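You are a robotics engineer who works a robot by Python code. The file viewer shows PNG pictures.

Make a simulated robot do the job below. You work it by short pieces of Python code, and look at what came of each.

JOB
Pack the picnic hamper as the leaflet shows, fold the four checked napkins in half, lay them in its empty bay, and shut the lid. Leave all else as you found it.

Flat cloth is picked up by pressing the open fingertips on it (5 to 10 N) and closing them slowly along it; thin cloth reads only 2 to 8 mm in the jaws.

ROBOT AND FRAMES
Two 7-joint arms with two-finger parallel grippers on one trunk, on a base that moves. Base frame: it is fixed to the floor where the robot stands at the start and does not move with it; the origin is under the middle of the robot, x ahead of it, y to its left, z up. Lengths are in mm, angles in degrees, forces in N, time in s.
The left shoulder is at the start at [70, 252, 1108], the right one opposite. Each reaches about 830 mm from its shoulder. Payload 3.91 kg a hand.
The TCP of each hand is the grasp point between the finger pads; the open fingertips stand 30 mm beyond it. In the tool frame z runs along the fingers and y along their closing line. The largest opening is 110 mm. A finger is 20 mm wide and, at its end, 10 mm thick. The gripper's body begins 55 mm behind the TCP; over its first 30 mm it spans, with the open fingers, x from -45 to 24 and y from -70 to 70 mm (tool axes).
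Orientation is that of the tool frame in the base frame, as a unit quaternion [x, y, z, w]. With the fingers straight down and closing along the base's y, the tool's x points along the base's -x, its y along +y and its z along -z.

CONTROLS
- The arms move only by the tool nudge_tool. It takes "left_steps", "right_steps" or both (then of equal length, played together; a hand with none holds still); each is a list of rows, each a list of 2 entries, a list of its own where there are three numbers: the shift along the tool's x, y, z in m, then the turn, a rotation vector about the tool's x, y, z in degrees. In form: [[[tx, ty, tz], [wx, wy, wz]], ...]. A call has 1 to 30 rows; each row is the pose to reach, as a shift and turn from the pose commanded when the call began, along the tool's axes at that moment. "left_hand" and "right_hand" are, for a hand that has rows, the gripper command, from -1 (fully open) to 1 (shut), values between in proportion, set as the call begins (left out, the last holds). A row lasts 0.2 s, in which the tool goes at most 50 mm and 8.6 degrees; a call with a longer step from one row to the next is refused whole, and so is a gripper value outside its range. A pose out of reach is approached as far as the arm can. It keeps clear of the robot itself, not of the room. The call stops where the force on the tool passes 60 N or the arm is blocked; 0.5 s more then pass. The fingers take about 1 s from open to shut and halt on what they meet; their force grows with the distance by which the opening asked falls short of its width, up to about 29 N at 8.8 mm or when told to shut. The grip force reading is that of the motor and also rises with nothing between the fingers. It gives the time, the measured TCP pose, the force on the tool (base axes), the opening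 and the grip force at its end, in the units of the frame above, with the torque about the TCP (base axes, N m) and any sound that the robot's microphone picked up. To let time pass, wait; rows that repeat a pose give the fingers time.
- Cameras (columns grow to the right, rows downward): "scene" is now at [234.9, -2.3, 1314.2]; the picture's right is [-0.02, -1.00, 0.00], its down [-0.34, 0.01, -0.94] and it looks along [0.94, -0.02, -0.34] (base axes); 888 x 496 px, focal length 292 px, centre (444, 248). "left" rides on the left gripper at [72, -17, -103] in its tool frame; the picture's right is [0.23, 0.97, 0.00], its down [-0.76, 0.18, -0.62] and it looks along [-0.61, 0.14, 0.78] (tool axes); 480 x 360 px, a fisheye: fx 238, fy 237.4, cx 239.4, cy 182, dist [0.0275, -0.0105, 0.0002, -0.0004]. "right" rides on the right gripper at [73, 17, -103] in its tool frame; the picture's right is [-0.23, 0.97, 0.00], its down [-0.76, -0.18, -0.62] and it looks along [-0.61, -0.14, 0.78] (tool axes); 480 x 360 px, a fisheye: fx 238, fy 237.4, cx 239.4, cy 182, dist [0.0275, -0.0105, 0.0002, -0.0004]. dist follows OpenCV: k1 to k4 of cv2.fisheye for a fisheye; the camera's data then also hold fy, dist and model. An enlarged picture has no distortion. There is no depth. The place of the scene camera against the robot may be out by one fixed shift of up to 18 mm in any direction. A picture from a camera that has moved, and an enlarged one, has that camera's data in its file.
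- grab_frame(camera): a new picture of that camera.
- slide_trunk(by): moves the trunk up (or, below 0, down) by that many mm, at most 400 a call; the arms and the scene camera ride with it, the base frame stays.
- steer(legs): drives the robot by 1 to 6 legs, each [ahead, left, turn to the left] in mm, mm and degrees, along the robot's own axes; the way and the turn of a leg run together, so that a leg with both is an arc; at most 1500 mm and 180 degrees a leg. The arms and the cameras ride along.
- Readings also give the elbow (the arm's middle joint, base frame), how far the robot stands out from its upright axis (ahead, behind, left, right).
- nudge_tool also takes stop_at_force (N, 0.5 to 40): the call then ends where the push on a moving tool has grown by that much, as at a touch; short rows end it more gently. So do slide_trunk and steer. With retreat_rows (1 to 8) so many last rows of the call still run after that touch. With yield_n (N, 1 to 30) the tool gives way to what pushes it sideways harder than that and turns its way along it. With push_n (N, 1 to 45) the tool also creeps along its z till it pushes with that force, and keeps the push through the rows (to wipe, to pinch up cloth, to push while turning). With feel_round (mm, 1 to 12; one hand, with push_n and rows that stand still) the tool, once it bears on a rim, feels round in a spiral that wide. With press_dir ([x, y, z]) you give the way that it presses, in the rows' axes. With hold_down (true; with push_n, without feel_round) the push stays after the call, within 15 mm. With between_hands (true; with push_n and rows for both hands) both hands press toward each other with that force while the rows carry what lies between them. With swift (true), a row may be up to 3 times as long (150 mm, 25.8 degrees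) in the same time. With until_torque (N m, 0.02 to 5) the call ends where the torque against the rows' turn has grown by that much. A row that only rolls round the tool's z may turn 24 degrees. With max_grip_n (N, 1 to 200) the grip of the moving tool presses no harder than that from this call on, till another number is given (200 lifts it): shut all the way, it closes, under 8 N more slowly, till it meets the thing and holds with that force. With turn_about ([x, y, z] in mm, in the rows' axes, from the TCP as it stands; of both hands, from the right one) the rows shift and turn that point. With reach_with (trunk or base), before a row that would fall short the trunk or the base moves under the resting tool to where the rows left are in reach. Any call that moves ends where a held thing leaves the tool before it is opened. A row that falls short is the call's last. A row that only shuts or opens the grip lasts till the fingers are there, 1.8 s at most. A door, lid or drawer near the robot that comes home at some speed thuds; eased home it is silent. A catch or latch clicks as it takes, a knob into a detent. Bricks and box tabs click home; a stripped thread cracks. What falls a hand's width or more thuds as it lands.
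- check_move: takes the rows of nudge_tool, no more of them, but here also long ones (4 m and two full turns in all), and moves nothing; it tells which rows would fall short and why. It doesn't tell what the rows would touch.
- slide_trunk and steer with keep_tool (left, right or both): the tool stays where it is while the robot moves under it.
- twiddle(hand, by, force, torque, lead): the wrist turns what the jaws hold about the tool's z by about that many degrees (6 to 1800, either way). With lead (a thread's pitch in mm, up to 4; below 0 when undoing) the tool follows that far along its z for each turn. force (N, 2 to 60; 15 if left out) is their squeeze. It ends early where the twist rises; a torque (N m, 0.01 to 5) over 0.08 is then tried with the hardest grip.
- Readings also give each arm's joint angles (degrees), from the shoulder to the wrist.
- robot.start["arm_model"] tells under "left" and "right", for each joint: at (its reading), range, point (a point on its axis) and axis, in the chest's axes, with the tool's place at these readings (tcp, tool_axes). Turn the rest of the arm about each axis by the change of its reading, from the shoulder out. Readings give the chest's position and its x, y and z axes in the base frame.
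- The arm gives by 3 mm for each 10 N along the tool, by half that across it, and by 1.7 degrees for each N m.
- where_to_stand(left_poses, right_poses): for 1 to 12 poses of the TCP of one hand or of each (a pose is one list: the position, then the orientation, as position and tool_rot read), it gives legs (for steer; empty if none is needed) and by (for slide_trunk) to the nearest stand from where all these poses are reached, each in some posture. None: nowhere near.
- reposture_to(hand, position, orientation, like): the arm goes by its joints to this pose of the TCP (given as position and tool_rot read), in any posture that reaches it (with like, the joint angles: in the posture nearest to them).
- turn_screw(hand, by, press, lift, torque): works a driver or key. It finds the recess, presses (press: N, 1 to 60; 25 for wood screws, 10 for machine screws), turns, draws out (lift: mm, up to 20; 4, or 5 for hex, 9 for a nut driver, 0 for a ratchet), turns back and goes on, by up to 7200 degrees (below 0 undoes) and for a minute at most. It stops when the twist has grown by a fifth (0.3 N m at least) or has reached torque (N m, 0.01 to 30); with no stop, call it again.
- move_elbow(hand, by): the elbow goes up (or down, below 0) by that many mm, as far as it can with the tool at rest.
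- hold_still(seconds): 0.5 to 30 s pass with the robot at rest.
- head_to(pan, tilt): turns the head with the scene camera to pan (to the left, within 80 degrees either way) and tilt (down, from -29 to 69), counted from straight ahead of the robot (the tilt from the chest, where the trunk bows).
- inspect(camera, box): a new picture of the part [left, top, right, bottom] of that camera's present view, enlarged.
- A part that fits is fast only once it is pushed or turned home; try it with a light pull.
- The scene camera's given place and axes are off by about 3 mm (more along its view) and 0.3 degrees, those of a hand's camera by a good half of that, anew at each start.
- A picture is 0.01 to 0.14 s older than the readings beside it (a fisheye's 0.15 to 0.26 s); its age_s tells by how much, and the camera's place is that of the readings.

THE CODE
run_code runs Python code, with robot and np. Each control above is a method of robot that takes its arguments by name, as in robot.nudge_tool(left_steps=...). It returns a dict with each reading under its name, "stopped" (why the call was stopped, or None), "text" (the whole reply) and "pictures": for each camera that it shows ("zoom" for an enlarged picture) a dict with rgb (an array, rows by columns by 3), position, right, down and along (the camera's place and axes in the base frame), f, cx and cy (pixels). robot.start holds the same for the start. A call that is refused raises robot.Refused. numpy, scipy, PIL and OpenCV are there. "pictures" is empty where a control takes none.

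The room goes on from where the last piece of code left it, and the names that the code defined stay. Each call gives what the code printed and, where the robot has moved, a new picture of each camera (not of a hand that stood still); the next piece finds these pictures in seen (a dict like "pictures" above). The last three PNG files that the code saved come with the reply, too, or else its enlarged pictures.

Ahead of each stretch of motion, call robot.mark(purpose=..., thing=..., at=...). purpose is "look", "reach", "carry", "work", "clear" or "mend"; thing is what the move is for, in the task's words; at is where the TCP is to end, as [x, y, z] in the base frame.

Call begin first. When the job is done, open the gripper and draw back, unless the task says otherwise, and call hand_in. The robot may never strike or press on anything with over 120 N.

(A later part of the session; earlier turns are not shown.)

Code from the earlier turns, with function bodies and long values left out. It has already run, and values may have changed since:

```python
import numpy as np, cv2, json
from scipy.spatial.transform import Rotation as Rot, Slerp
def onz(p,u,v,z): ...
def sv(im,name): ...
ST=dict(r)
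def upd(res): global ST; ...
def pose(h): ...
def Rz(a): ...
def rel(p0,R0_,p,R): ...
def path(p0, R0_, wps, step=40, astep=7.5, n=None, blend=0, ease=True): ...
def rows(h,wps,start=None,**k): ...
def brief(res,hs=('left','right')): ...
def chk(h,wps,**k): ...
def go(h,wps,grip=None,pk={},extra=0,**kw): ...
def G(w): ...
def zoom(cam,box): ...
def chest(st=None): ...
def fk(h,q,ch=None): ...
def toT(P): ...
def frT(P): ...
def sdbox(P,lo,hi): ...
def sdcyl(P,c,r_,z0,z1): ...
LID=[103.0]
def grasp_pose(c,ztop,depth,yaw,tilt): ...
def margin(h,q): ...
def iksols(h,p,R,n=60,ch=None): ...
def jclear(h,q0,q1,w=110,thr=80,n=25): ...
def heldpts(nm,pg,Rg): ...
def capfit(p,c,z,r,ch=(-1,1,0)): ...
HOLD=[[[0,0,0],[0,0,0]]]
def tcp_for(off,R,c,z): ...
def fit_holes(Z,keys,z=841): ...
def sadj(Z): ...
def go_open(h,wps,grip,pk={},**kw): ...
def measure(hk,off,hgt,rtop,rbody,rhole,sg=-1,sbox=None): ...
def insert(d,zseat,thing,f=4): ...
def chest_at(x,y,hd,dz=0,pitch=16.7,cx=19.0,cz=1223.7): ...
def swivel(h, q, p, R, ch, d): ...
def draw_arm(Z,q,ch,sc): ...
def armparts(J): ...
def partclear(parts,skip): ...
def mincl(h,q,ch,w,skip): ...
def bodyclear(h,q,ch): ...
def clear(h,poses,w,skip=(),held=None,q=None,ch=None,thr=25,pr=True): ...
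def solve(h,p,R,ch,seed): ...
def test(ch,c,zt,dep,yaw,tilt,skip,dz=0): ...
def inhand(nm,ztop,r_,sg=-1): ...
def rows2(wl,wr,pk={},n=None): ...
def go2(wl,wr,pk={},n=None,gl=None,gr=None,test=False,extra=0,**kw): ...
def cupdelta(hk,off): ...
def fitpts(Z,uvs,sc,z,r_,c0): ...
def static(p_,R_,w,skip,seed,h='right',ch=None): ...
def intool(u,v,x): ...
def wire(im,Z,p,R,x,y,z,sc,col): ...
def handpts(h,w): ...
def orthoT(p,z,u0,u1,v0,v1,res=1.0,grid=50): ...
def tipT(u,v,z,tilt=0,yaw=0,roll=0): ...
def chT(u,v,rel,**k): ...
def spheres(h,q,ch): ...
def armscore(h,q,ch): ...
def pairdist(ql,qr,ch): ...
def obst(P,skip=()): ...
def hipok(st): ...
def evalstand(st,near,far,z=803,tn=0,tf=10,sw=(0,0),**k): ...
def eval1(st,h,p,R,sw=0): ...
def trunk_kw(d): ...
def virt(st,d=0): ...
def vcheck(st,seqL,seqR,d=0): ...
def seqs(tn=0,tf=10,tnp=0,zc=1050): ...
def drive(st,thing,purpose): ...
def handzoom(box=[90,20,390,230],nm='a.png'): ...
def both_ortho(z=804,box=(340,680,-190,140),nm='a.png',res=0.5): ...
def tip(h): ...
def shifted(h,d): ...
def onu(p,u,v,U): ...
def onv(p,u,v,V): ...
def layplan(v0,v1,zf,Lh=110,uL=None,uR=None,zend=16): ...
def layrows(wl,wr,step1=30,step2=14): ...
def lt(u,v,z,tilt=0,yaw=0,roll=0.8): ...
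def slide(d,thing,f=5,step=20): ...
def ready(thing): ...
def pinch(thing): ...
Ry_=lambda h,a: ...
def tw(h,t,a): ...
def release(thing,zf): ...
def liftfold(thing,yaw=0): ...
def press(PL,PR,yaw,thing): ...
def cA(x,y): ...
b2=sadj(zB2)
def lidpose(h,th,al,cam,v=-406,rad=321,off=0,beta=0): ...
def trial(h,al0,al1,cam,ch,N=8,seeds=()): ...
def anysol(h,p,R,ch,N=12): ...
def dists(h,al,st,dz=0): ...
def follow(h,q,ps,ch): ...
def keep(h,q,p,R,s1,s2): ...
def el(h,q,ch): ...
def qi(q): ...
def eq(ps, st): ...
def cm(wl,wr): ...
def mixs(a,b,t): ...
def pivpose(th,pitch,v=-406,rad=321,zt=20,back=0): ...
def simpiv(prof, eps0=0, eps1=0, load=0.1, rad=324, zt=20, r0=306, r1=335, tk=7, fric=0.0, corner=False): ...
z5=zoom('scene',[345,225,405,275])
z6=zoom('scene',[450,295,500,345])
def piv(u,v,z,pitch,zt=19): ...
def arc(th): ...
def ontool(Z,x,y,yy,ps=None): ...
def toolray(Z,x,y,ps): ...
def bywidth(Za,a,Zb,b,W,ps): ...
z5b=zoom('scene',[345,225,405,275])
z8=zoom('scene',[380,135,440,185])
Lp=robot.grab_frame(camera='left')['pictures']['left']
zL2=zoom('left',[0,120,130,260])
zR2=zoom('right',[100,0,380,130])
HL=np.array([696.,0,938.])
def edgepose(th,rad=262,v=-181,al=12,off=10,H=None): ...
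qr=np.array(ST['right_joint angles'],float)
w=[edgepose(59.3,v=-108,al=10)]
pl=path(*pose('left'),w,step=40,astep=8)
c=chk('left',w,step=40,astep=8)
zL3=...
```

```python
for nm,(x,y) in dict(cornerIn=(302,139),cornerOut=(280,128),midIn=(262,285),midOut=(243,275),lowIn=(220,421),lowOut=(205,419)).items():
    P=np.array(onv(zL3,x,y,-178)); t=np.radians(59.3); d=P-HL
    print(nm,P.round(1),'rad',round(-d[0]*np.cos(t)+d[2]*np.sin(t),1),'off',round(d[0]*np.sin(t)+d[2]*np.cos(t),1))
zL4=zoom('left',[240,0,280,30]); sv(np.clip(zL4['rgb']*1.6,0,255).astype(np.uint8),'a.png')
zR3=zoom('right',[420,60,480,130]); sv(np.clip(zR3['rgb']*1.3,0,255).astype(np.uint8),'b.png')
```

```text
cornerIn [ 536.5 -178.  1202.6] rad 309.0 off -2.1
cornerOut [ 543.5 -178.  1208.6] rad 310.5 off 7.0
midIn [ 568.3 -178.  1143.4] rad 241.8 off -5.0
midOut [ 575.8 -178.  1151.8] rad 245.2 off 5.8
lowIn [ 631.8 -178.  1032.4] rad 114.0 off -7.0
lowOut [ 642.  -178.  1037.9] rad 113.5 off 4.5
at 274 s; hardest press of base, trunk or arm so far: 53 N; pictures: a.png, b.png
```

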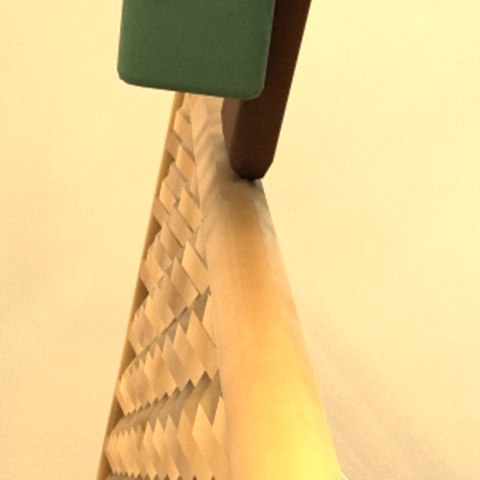

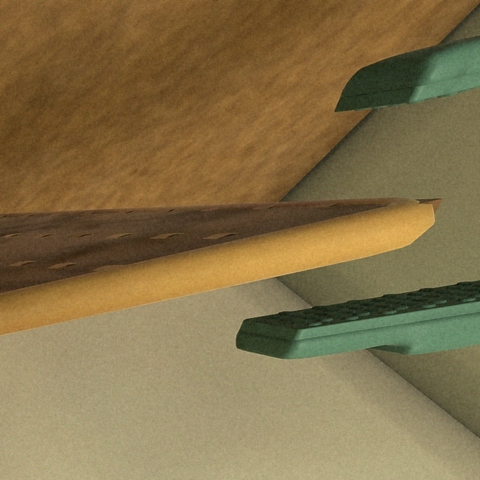

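```python
HL=np.array([687.,0,938.])
E=lambda th,v=-181,off=5.6: edgepose(th,rad=257.5,v=v,al=10,off=off)
w=[E(60,v=-150),E(60)]
rw=rows('left',w,step=24,blend=10); print(len(rw),robot.check_move(left_steps=rw)['text'])
robot.mark(purpose="mend",thing="hamper lid, by its side edge, as the tab is slipping",at=[float(x) for x in w[-1][0]])
res=upd(robot.nudge_tool(left_steps=rw,left_hand=G(36))); brief(res)
res=upd(robot.nudge_tool(left_steps=HOLD*2,left_hand=1,max_grip_n=10)); brief(res)
```

```text
5 every row is in reach
t=275.8 stopped=None
 left p=[576.7, -131.1, 1163.7] q=[-0.434, 0.623, -0.591, -0.272] F=[0.0, -0.3, -0.1] T=[-0.02, 0.01, -0.02] open=36.0 gf=0.1
   j=[75.2, 57.5, -55.7, 115.3, -45.7, 38.0, -85.4] elbow=[323.2, 260.0, 1129.1]
 right p=[561.0, -360.1, 1255.2] q=[-0.037, 0.979, 0.012, 0.201] F=[3.9, 1.5, -5.5] T=[0.31, 0.11, -0.02] open=49.7 gf=18.2
   j=[141.0, 33.8, -90.3, 113.8, -78.9, 90.6, -101.2] elbow=[429.9, -668.1, 1385.0] 
   left joints allow a turn about the tool's z of: [100.0, -330.0] | hardest press of base, trunk or arm so far: 53 N
t=278.0 stopped=None
 left p=[576.6, -130.9, 1163.8] q=[-0.434, 0.623, -0.592, -0.272] F=[2.5, -1.0, 0.7] T=[-0.05, -0.12, -0.07] open=11.2 gf=8.7
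   j=[75.0, 57.6, -55.5, 115.4, -45.7, 37.9, -85.5] elbow=[322.0, 260.1, 1128.9]
 right p=[560.8, -360.1, 1255.1] q=[-0.037, 0.979, 0.012, 0.201] F=[2.6, 2.0, -5.7] T=[0.33, 0.08, -0.03] open=49.7 gf=18.1
   j=[141.0, 33.8, -90.3, 113.8, -78.9, 90.6, -101.2] elbow=[429.9, -668.1, 1385.0] 
   left joints allow a turn about the tool's z of: [100.0, -330.0] | hardest press of base, trunk or arm so far: 53 N
at 278 s; hardest press of base, trunk or arm so far: 53 N; pictures: scene, left
```

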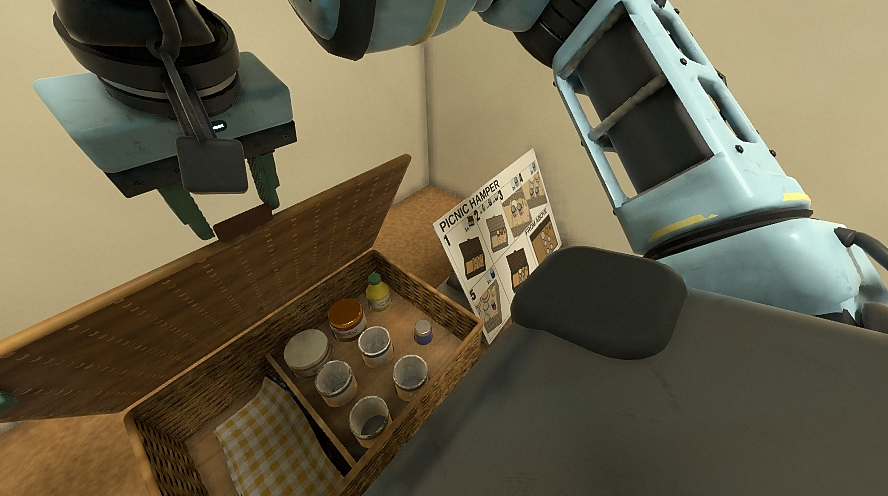

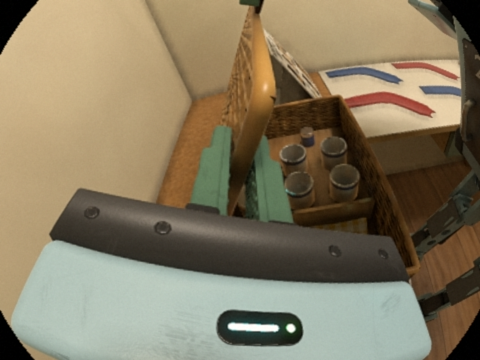

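```python
def arcR(th,rho=338,zt=18):
    t=np.radians(th+1); u=692-rho*np.cos(t); z=938+rho*np.sin(t)
    return piv(u,-406.8+2.6*(530-u)/170,z,np.interp(-th,[-60,-35,-13,0],[66.7,85,95,96]),zt=zt)
ths=60-np.cumsum([1.2,2.8,4.2,4.8,4.8,4.8,4.8,4.8,4.6,4.2,3.2,1.9,0.9]); print(ths)
pl=[E(t,v=-181+2.2*(60-t)/60) for t in ths]; pr=[arcR(t) for t in ths]
print(E(60)[0].round(1),pose('left')[0],arcR(60)[0].round(1),pose('right')[0])
a=HOLD+[rel(*pose('left'),*x) for x in pl]; b=HOLD+[rel(*pose('right'),*x) for x in pr]
c=robot.check_move(left_steps=a,right_steps=b); print(c['text'])
LID[0]=13; ql=clear('left',pl,12,thr=20); qr=clear('right',pr,72,thr=20); print(pairdist(ql,qr,chest()))
if 'every row' in c['text']:
    robot.mark(purpose="work",thing="hamper lid, shut it",at=[float(x) for x in pl[-1][0]])
    res=upd(robot.nudge_tool(left_steps=a,right_steps=b,right_hand=G(72))); brief(res)
    zt7=zoom('right',[160,70,320,210]); sv(np.clip(zt7['rgb']*1.4,0,255).astype(np.uint8),'a.png')
    zL5=zoom('left',[225,0,305,60]); sv(np.clip(zL5['rgb']*1.4,0,255).astype(np.uint8),'b.png')
```

```text
[58.8 56.  51.8 47.  42.2 37.4 32.6 27.8 23.2 19.  15.8 13.9 13. ]
[ 576.7 -131.2 1163.8] [ 576.6 -130.9 1163.8] [ 554.5 -359.7 1250.2] [ 560.8 -360.1 1255.1]
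every row is in reach
13 rows; ik err 0.1 margin 10 (7, 12) q [21, 58, -36, 129, -49, 27, -162] elbow [182.0, 258.0, 1029.0] {'fing/lid': (-7, 12)}
13 rows; ik err 0.2 margin 4 (4, 12) q [122, 34, -103, 140, -80, 77, -79] elbow [474.0, -666.0, 1289.0] {'fing/lid': (10, 12)}
167.70837049493483
t=282.4 stopped=None
 left p=[450.5, -141.8, 1001.1] q=[-0.17, 0.704, -0.689, 0.014] F=[2.1, -4.9, 0.1] T=[0.29, 0.0, -0.08] open=11.0 gf=8.5
   j=[19.6, 56.7, -33.9, 129.7, -52.5, 28.1, -159.2] elbow=[178.9, 254.1, 1024.0]
 right p=[397.6, -373.2, 1036.9] q=[-0.036, 0.998, -0.006, -0.044] F=[0.3, 0.0, -0.6] T=[0.0, 0.06, -0.02] open=71.6 gf=0.0
   j=[121.9, 33.9, -102.9, 139.9, -79.7, 77.0, -78.4] elbow=[473.0, -665.9, 1289.9] 
   left joints allow a turn about the tool's z of: [30.0, -360.0] | right joints allow a turn about the tool's z of: [290.0, -90.0] | hardest press of base, trunk or arm so far: 53 N
at 282 s; hardest press of base, trunk or arm so far: 53 N; pictures: scene, right, left, a.png, b.png
```

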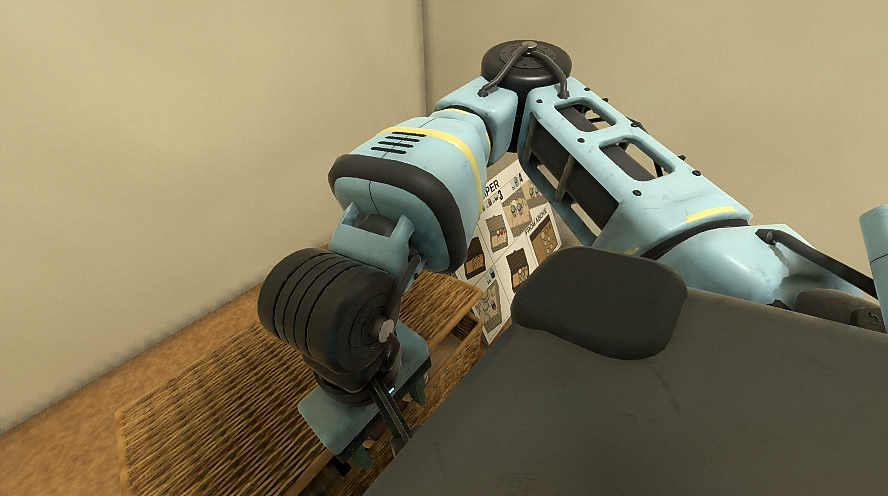

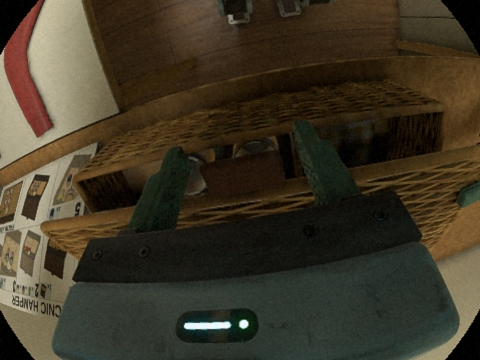

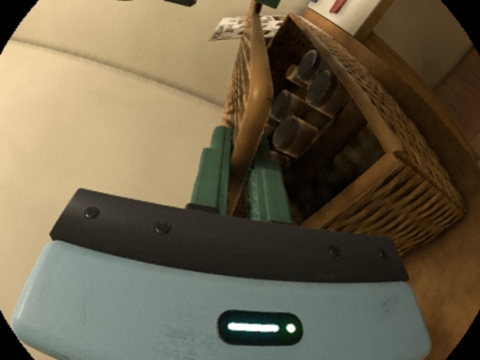

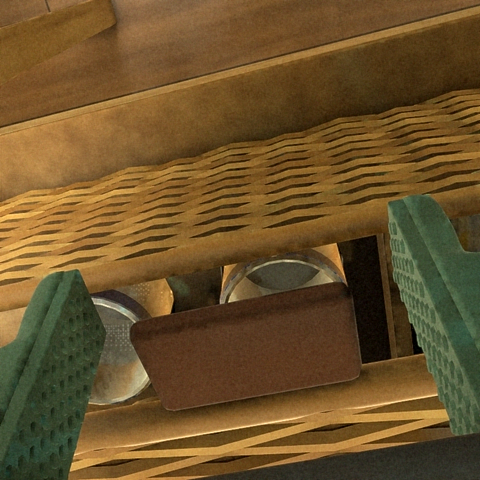

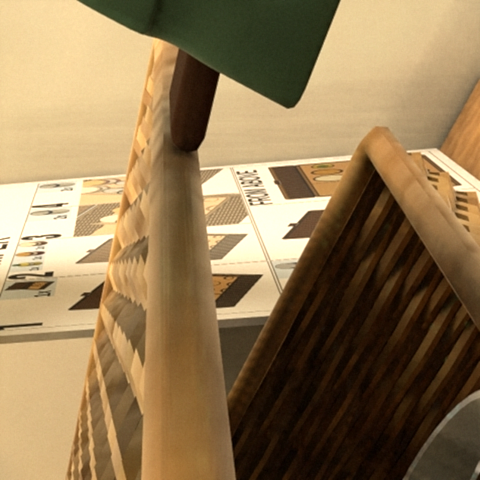

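```python
ps=pose('right')
for W in (52,53.5):
    tp=bywidth(zt7,(130,333),zt7,(353,295),W,ps); bs=bywidth(zt7,(163,402),zt7,(361,370),W,ps); print(W,tp,bs,[toT(ps[0]+ps[1].apply(np.mean(x,0))).round(1) for x in (tp,bs)])
for nm,(x,y,v) in dict(tabbase=(186,151,-380),fingercorner=(293,107,-362),fingerside=(150,36,-358)).items(): print(nm,np.round(onv(zL5,x,y,v),1))
print(tip('right'))
# hamper front rim outer edge in the right camera
for x,y in ((90,292),(240,255),(380,222)): print(np.round(toT(onz(zt7,x,y,940)),1))
sv(orthoT(zt7,940,330,430,-470,-340,0.25,10),'a.png')
```

```text
52 (array([ -5.9, -27.4,  18.8]), array([-7. , 24.6, 18.1])) (array([-31.7, -27.8,  22.9]), array([-32.4,  24.2,  22.4])) [array([ 368.3, -408.1, 1018. ]), array([ 393.5, -408.9, 1011.5])]
53.5 (array([ -8.2, -28.7,  22.3]), array([-9.3, 24.8, 21.6])) (array([-34.7, -29.1,  26.6]), array([-35.4,  24.4,  26. ])) [array([ 370.3, -408.7, 1014.3]), array([ 396.1, -409.5, 1007.6])]
tabbase [ 385.7 -380.  1009.5]
fingercorner [ 369.9 -362.   997. ]
fingerside [ 372.6 -358.  1024.8]
[ 360.90717715 -406.65723764 1007.0184062 ]
[ 388.5 -470.5  940. ]
[ 386.9 -414.3  940. ]
[ 386.1 -365.8  940. ]
at 282 s; hardest press of base, trunk or arm so far: 53 N; pictures: a.png
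```

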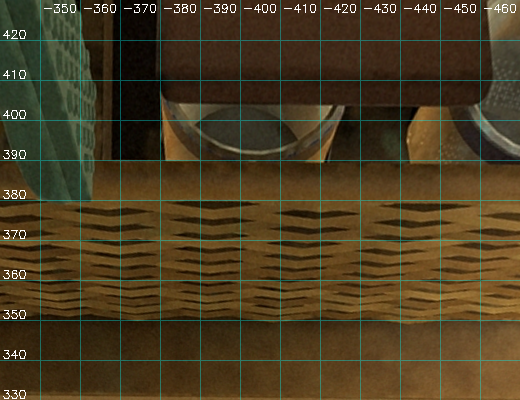

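```python
w=[shifted('right',[6.8,-1.4,-2.0])]
robot.mark(purpose="mend",thing="hamper lid, by its tab",at=[float(x) for x in w[0][0]])
rw=rows('right',w,step=20); rw+=[rw[-1]]
res=upd(robot.nudge_tool(right_steps=rw,right_hand=G(62))); brief(res,('right',))
res=upd(robot.nudge_tool(right_steps=HOLD*2,right_hand=1,max_grip_n=22)); brief(res)
zt8=zoom('right',[160,70,320,210]); sv(np.clip(zt8['rgb']*1.4,0,255).astype(np.uint8),'a.png')
zL6=zoom('left',[225,0,305,60]); sv(np.clip(zL6['rgb']*1.4,0,255).astype(np.uint8),'b.png')
```

```text
t=283.8 stopped=None
 right p=[404.6, -373.0, 1035.7] q=[-0.036, 0.998, -0.005, -0.044] F=[-0.1, 0.6, -0.9] T=[-0.09, 0.0, 0.0] open=62.3 gf=0.1
   j=[121.5, 34.1, -103.1, 138.7, -79.9, 77.3, -79.8] elbow=[472.0, -668.0, 1287.0] 
   right joints allow a turn about the tool's z of: [290.0, -90.0] | hardest press of base, trunk or arm so far: 53 N
t=284.8 stopped=None
 left p=[450.5, -141.8, 1001.2] q=[-0.17, 0.704, -0.689, 0.013] F=[1.6, -5.4, 0.1] T=[0.28, 0.01, -0.1] open=11.0 gf=8.3
   j=[19.6, 56.7, -33.9, 129.7, -52.5, 28.1, -159.2] elbow=[179.1, 255.0, 1024.1]
 right p=[405.0, -372.9, 1035.6] q=[-0.036, 0.998, -0.003, -0.045] F=[1.1, 2.8, -0.9] T=[0.19, -0.1, 0.01] open=49.7 gf=19.9
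   j=[121.4, 34.3, -103.0, 138.7, -79.9, 77.2, -80.0] elbow=[472.0, -669.0, 1287.1] 
   right joints allow a turn about the tool's z of: [290.0, -90.0] | hardest press of base, trunk or arm so far: 53 N
at 285 s; hardest press of base, trunk or arm so far: 53 N; pictures: scene, right, a.png, b.png
```

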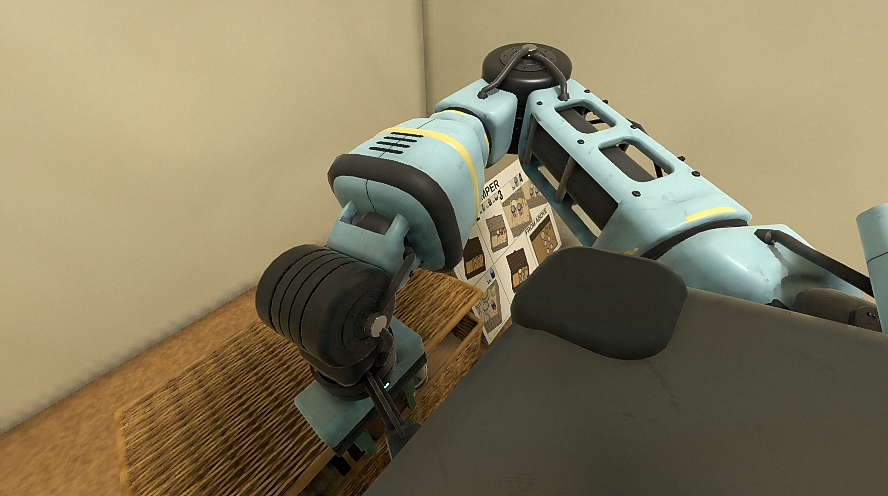

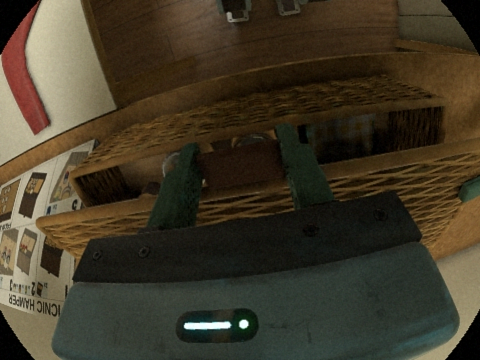

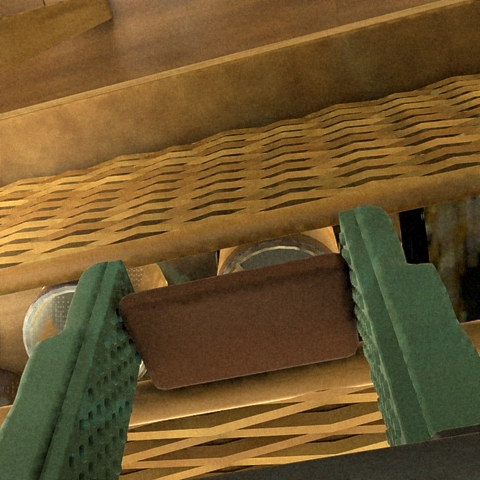

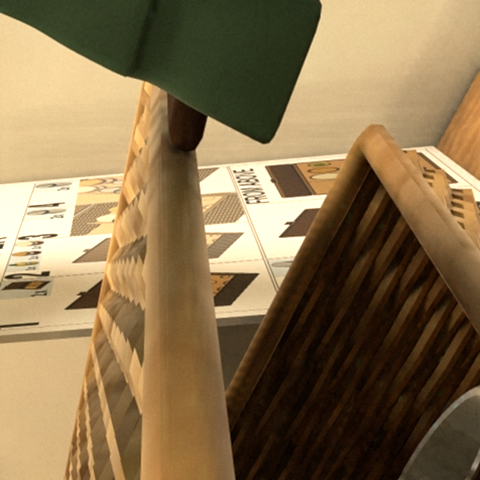

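```python
p0,R0_=pose('right'); P0=toT(p0+R0_.apply([0,0,15])); Hh=np.array([692,0,938.]); rho=np.hypot(*(P0-Hh)[[0,2]]); th0=np.degrees(np.arctan2(P0[2]-938,692-P0[0])); print(P0.round(1),rho,th0)
def low(th):
    t=np.radians(th); P=np.array([692-rho*np.cos(t),P0[1]+0.4,938+rho*np.sin(t)]); return frT(P)-R0_.apply([0,0,15]),R0_
pL,RL=pose('left')
wl=[(pL-RL.apply([0,0,65]),RL),(pL+frT([10,100,45]),Rot.from_rotvec(frT([1,0,0])*np.radians(20))*RL)]
pl=path(pL,RL,wl,blend=15,n=6)
ths=[th0]*3+list(th0-np.cumsum([0.8,1.8,2.2,2.2,1.8,1.0])); print(np.round(ths,1))
pr=[low(t) for t in ths]; pl+=[pl[-1]]*(len(pr)-len(pl))
LID[0]=13; ql=clear('left',pl,36,thr=70); LID[0]=3.5; qr=clear('right',pr,50,thr=20)
a=HOLD+[rel(pL,RL,*x) for x in pl]; b=HOLD*4+[rel(p0,R0_,*x) for x in pr[3:]]
c=robot.check_move(left_steps=a,right_steps=b); print(c['text'],toT(pr[-1][0]))
```

```text
[ 369.6 -406.8 1020.7] 332.8218397538141 14.380740516486895
[14.4 14.4 14.4 13.6 11.8  9.6  7.4  5.6  4.6]
9 rows; ik err 0.0 margin 3 (7, 1) q [13, 85, -15, 134, -45, 32, -152] elbow [167.0, 315.0, 1179.0] {'fing/lid': (4, 0), 'elbow/walls': (16, 8), 'upper/walls': (25, 8), 'fing/hL': (27, 0), 'fing/hF': (38, 0), 'fore2/walls': (40, 8), 'body/lid': (62, 0), 'body/hL': (64, 0), 'body/hF': (64, 0)}
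9 rows; ik err 0.1 margin 4 (4, 6) q [115, 33, -110, 139, -92, 74, -76] elbow [483.0, -660.0, 1252.0] {'fing/lid': (-4, 6), 'fing/hF': (10, 8)}
every row is in reach [ 361.59317623 -406.37907873  979.51937653]
at 285 s; hardest press of base, trunk or arm so far: 53 N; pictures: scene
```

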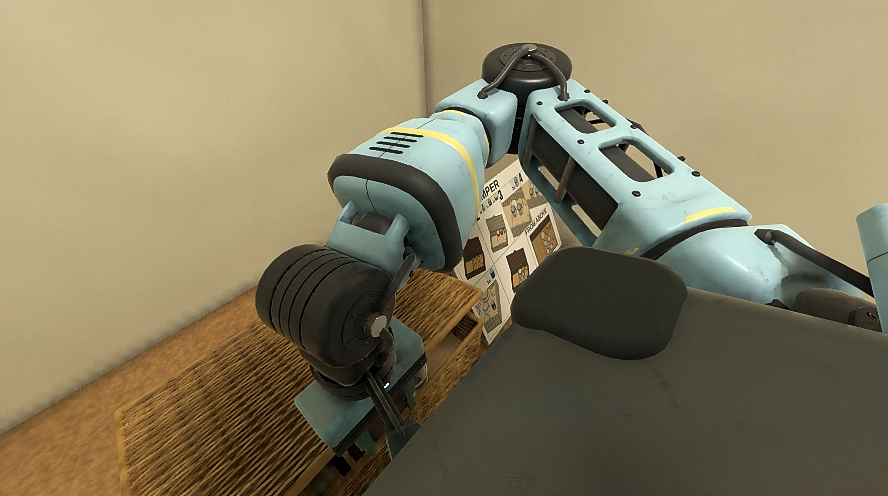

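```python
for d,rx,rz in (([40,95,10],0,0),([60,95,10],0,-15),([80,100,0],20,-20),([90,110,0],35,-20),([20,80,0],0,-10)):
    wl=[(pL-RL.apply([0,0,60]),RL),(pL+frT(d),Rz(rz)*Rot.from_rotvec(frT([1,0,0])*np.radians(rx))*RL)]
    pl=path(pL,RL,wl,blend=15,n=8); LID[0]=13; print(d,rx,rz); ql=clear('left',pl,36,thr=70)
```

```text
[40, 95, 10] 0 0
8 rows; ik err 0.2 margin 2 (7, 4) q [12, 62, -16, 120, -36, 45, -169] elbow [158.0, 273.0, 1053.0] {'fing/lid': (4, 0), 'fing/hL': (22, 0), 'fing/hF': (37, 0), 'body/lid': (52, 0), 'elbow/walls': (54, 4), 'body/hL': (55, 0), 'body/hF': (55, 0), 'upper/walls': (63, 4), 'wrist/lid': (66, 0)}
[60, 95, 10] 0 -15
8 rows; ik err 0.0 margin 3 (7, 3) q [30, 56, -26, 107, -38, 65, -165] elbow [214.0, 255.0, 1033.0] {'fing/lid': (4, 0), 'fing/hL': (23, 0), 'fing/hF': (37, 0), 'body/lid': (54, 0), 'elbow/walls': (56, 3), 'body/hL': (57, 0), 'body/hF': (57, 0), 'upper/walls': (65, 3), 'wrist/lid': (67, 0)}
[80, 100, 0] 20 -20
8 rows; ik err 0.0 margin 4 (7, 1) q [44, 58, -34, 106, -54, 70, -157] elbow [253.0, 263.0, 1062.0] {'fing/lid': (4, 0), 'fing/hL': (25, 0), 'fing/hF': (38, 0), 'elbow/walls': (52, 2), 'body/lid': (59, 0), 'upper/walls': (61, 2), 'body/hL': (62, 0), 'body/hF': (62, 0)}
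[90, 110, 0] 35 -20
8 rows; ik err 0.0 margin 3 (7, 1) q [52, 60, -38, 109, -66, 72, -149] elbow [266.0, 269.0, 1084.0] {'fing/lid': (4, 0), 'fing/hL': (27, 0), 'fing/hF': (39, 0), 'elbow/walls': (46, 2), 'upper/walls': (55, 2), 'body/lid': (65, 0), 'body/hL': (67, 0), 'body/hF': (67, 0), 'fore2/walls': (69, 3)}
[20, 80, 0] 0 -10
8 rows; ik err 0.1 margin 2 (7, 4) q [17, 60, -22, 117, -38, 54, -168] elbow [174.0, 266.0, 1042.0] {'fing/lid': (4, 0), 'fing/hL': (22, 0), 'fing/hF': (37, 0), 'body/lid': (51, 0), 'body/hL': (54, 0), 'body/hF': (54, 0), 'elbow/walls': (56, 3), 'wrist/lid': (65, 0), 'upper/walls': (65, 3)}
at 285 s; hardest press of base, trunk or arm so far: 53 N; pictures: none, as the robot has not moved
```

```python
wl=[(pL-RL.apply([0,0,60]),RL),(pL+frT([85,110,0]),Rz(-22)*Rot.from_rotvec(frT([1,0,0])*np.radians(22))*RL)]
pl=path(pL,RL,wl,blend=15,n=9); ql=clear('left',pl,36,thr=60)
a=HOLD+[rel(pL,RL,*x) for x in pl]; b=HOLD*4+[rel(p0,R0_,*x) for x in pr[3:]]
c=robot.check_move(left_steps=a,right_steps=b); print(c['text'])
if 'every row' in c['text']:
    robot.mark(purpose="work",thing="hamper lid, shut it",at=[float(x) for x in low(1.3)[0]])
    res=upd(robot.nudge_tool(left_steps=a,right_steps=b,left_hand=G(36))); brief(res); print(tip('left'),tip('right'))
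    zt9=zoom('right',[160,70,320,210]); sv(np.clip(zt9['rgb']*1.4,0,255).astype(np.uint8),'a.png')
```

```text
9 rows; ik err 0.0 margin 4 (7, 2) q [46, 58, -35, 104, -55, 74, -158] elbow [259.0, 262.0, 1064.0] {'fing/lid': (4, 0), 'fing/hL': (25, 0), 'fing/hF': (37, 0), 'elbow/walls': (51, 3), 'body/lid': (58, 0)}
every row is in reach
t=287.8 stopped=None
 left p=[525.7, -22.7, 1000.2] q=[-0.018, 0.837, -0.542, -0.072] F=[0.0, 0.1, -0.4] T=[-0.05, 0.01, -0.01] open=36.0 gf=0.0
   j=[40.5, 53.1, -25.6, 103.1, -58.9, 78.8, -154.8] elbow=[254.0, 247.8, 1039.0]
 right p=[396.3, -373.5, 978.8] q=[-0.036, 0.999, -0.004, -0.039] F=[4.5, 1.3, -0.7] T=[0.22, -0.2, 0.02] open=49.9 gf=20.2
   j=[114.3, 32.6, -109.3, 139.6, -92.6, 74.4, -75.7] elbow=[482.1, -659.9, 1250.0] 
   left joints allow a turn about the tool's z of: [20.0, -350.0] | right joints allow a turn about the tool's z of: [250.0, -90.0] | hardest press of base, trunk or arm so far: 53 N
[516.32222058 -95.36467894 988.13973242] [ 359.89285003 -406.73822039  948.89214315]
at 288 s; hardest press of base, trunk or arm so far: 53 N; pictures: scene, right, left, a.png
```

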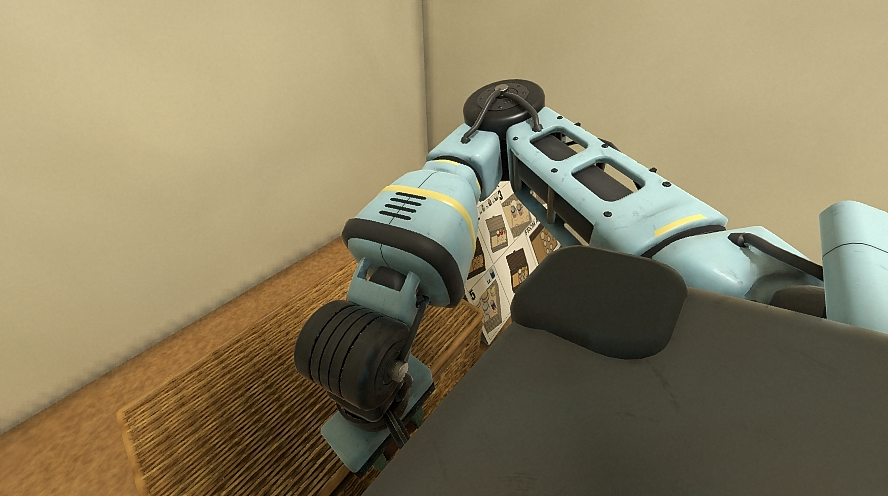

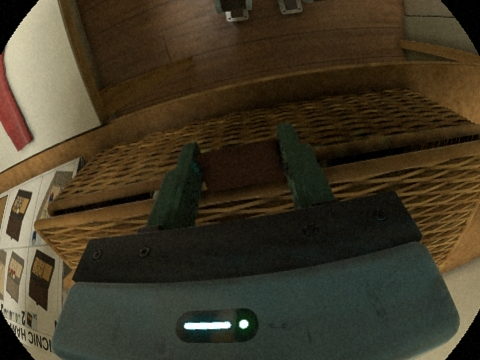

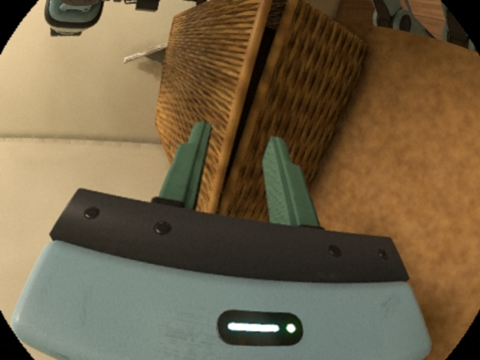

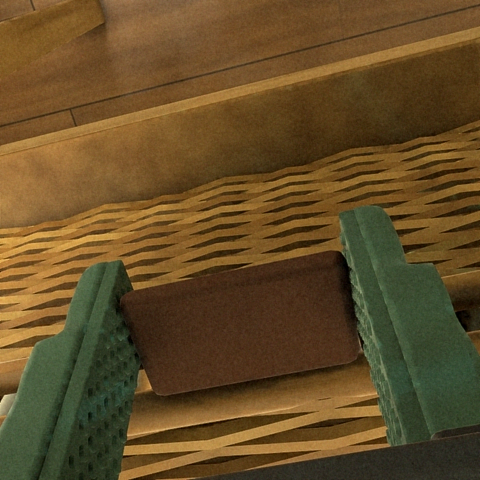

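```python
p1,R1=pose('right')
dz=np.cumsum([3,3,3,3,2.5,2,2,2,2,2,2]); rw=[rel(p1,R1,p1+frT([0.5,0,-d]),R1) for d in dz]
print(robot.check_move(right_steps=rw)['text'])
res=upd(robot.nudge_tool(right_steps=rw,stop_at_force=3)); brief(res,('right',)); print(tip('right')); print([l for l in res['text'].split('\n') if 'sound' in l or 'heard' in l or 'click' in l or 'thud' in l])
zL7=zoom('left',[180,0,340,220]); sv(np.clip(zL7['rgb']*1.5,0,255).astype(np.uint8),'a.png')
```

```text
every row is in reach
t=289.9 stopped=stopped in row 8 (right hand): the force on the tool changed by as much as was asked; the commanded pose now lies on the row's line, as far along as the tool got
 right p=[395.8, -373.5, 962.5] q=[-0.036, 0.998, -0.005, -0.042] F=[2.2, 1.5, -0.2] T=[0.19, -0.11, 0.0] open=49.9 gf=20.6
   j=[112.2, 32.2, -110.9, 138.8, -95.5, 73.8, -75.5] elbow=[484.1, -659.0, 1239.0] 
   right joints allow a turn about the tool's z of: [250.0, -90.0] | hardest press of base, trunk or arm so far: 53 N | stopped in row 8 (right hand): the force on the tool changed by as much as was asked; the commanded pose now lies on the row's line, as far along as the tool got
[ 359.21025379 -406.74550163  932.60743788]
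[]
at 290 s; hardest press of base, trunk or arm so far: 53 N; pictures: scene, right, a.png
```

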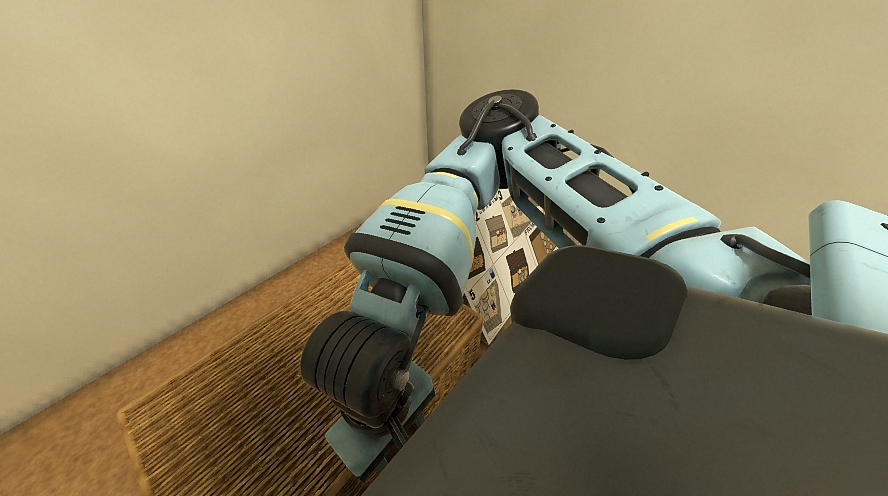

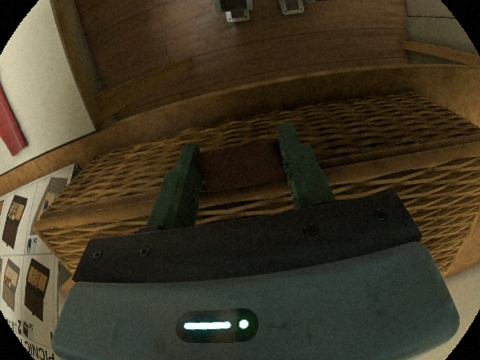

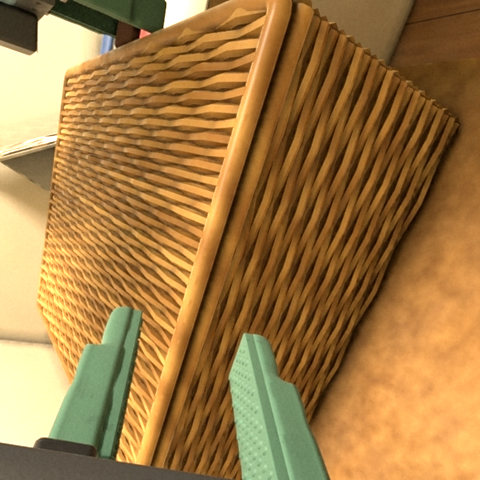

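```python
p1,R1=pose('right'); pL,RL=pose('left')
wr=[(p1+frT([-2,0,50]),R1),(p1+frT([0,25,190]),R1)]
wl=[(pL+frT([0,45,60]),Rot.from_rotvec(frT([1,0,0])*np.radians(15))*RL)]
LID[0]=0
pr=path(p1,R1,wr,blend=20,step=35); pl=path(pL,RL,wl,n=len(pr))
ql=clear('left',pl,110,thr=90); qr=clear('right',pr,110,thr=40); print(pairdist(ql,qr,chest()))
a=HOLD+[rel(pL,RL,*x) for x in pl]; b=HOLD+[rel(p1,R1,*x) for x in pr]
c=robot.check_move(left_steps=a,right_steps=b); print(c['text'])
elb=toT(fk('left',ql,chest())[2][3]); print(elb)
if 'every row' in c['text'] and elb[1]<275:
    robot.mark(purpose="clear",thing="hamper lid",at=[float(x) for x in pr[-1][0]])
    res=upd(robot.nudge_tool(left_steps=a,right_steps=b,left_hand=-1,right_hand=-1,max_grip_n=200)); brief(res); print(tip('left'),tip('right'))
```

```text
7 rows; ik err 0.1 margin 19 (7, 0) q [52, 61, -26, 107, -62, 88, -142] elbow [265.0, 274.0, 1093.0] {'elbow/walls': (65, 6), 'upper/walls': (74, 6), 'fore2/walls': (80, 6)}
7 rows; ik err 0.2 margin 3 (4, 1) q [132, 31, -88, 133, -59, 85, -80] elbow [459.0, -651.0, 1351.0] {'fing/hF': (11, 0), 'fing/lid': (13, 0)}
273.06646131567413
every row is in reach
[ 287.54133134  249.96053361 1093.30761523]
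t=293.4 stopped=None
 left p=[522.2, 22.2, 1059.7] q=[-0.033, 0.899, -0.429, -0.078] F=[0.2, -0.2, -0.4] T=[-0.04, 0.03, -0.04] open=110.0 gf=0.2
   j=[51.7, 60.5, -26.2, 106.4, -61.6, 88.1, -142.7] elbow=[265.2, 272.9, 1091.9]
 right p=[394.4, -349.3, 1151.7] q=[-0.038, 0.998, -0.005, -0.044] F=[0.2, 0.0, -0.9] T=[0.0, 0.04, -0.01] open=110.0 gf=0.0
   j=[131.8, 31.0, -88.5, 132.7, -59.0, 85.6, -80.8] elbow=[459.0, -652.1, 1349.0] 
   left joints allow a turn about the tool's z of: [30.0, -320.0] | right joints allow a turn about the tool's z of: [280.0, -100.0] | hardest press of base, trunk or arm so far: 53 N
[ 516.76919333  -46.32401511 1041.11417729] [ 359.80594662 -382.51469479 1121.81772958]
at 293 s; hardest press of base, trunk or arm so far: 53 N; pictures: scene, right, left
```

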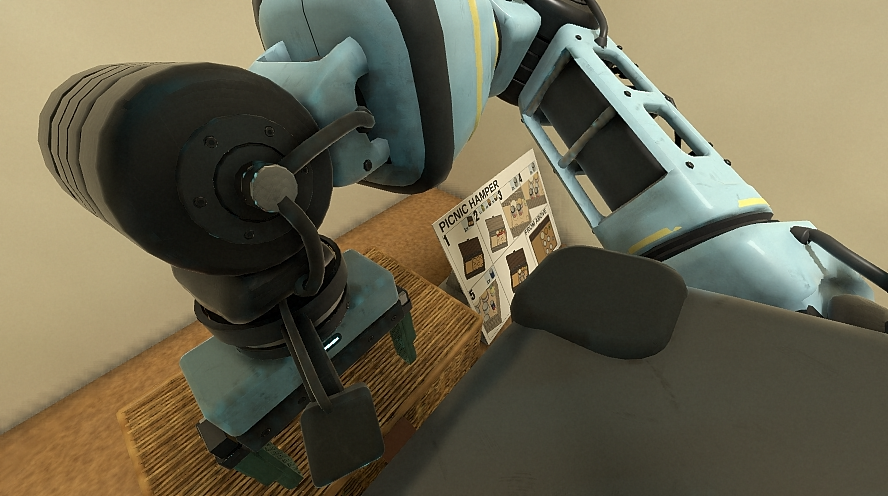

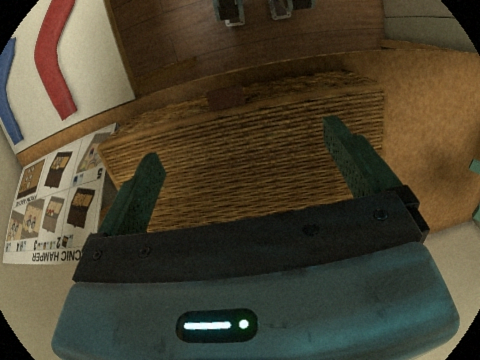

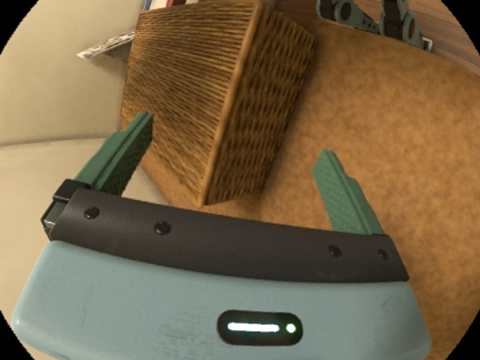

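```python
a_=zoom('right',[80,50,400,190]); b_=zoom('left',[150,0,340,220])
sv(np.clip(a_['rgb']*1.7,0,255).astype(np.uint8),'a.png'); sv(np.clip(b_['rgb']*1.3,0,255).astype(np.uint8),'b.png')
both_ortho(948,(340,720,-680,-130),'c.png',0.8)
```

```text
at 293 s; hardest press of base, trunk or arm so far: 53 N; pictures: a.png, b.png, c.png
```

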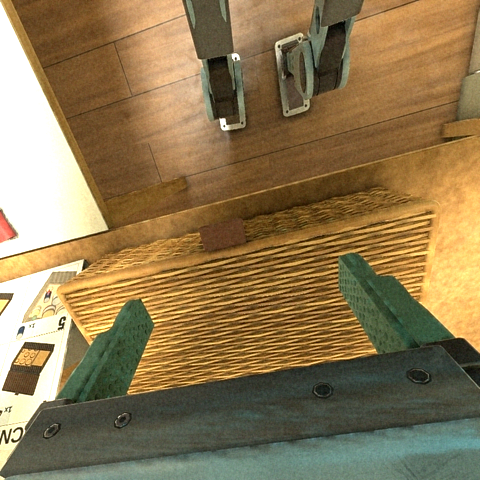

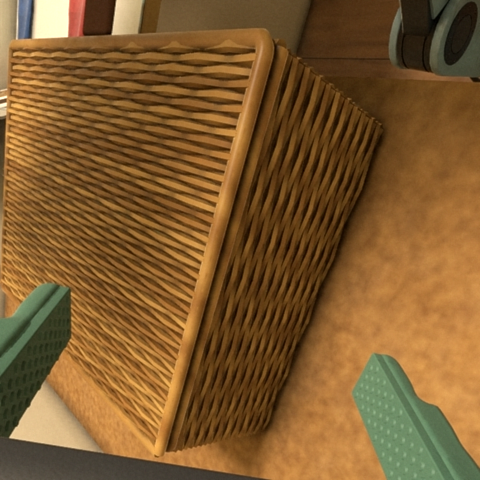

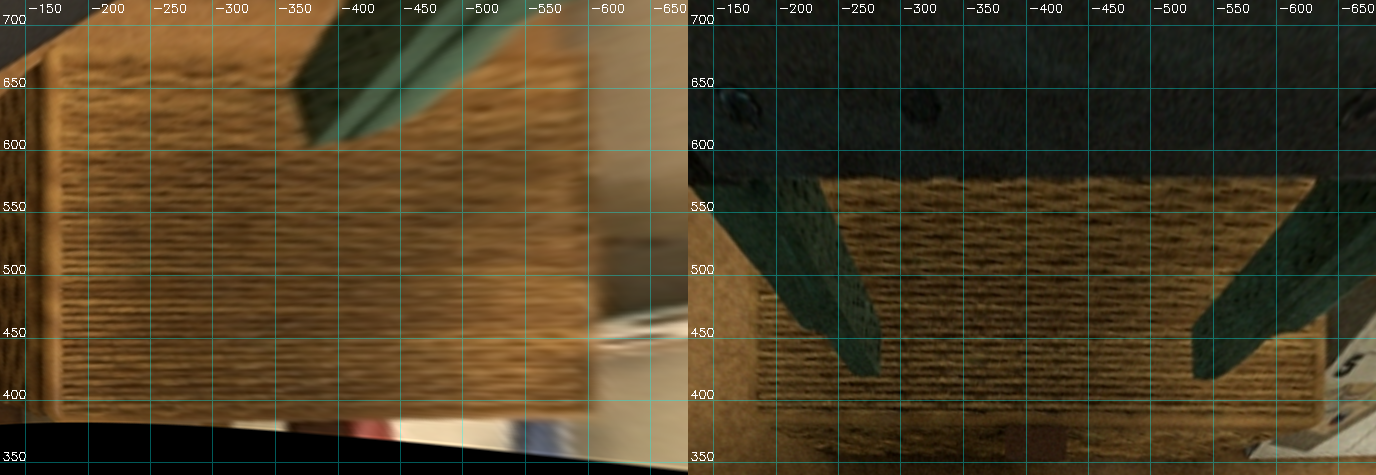

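Request:
hand_in()

```text
Handed in.
```

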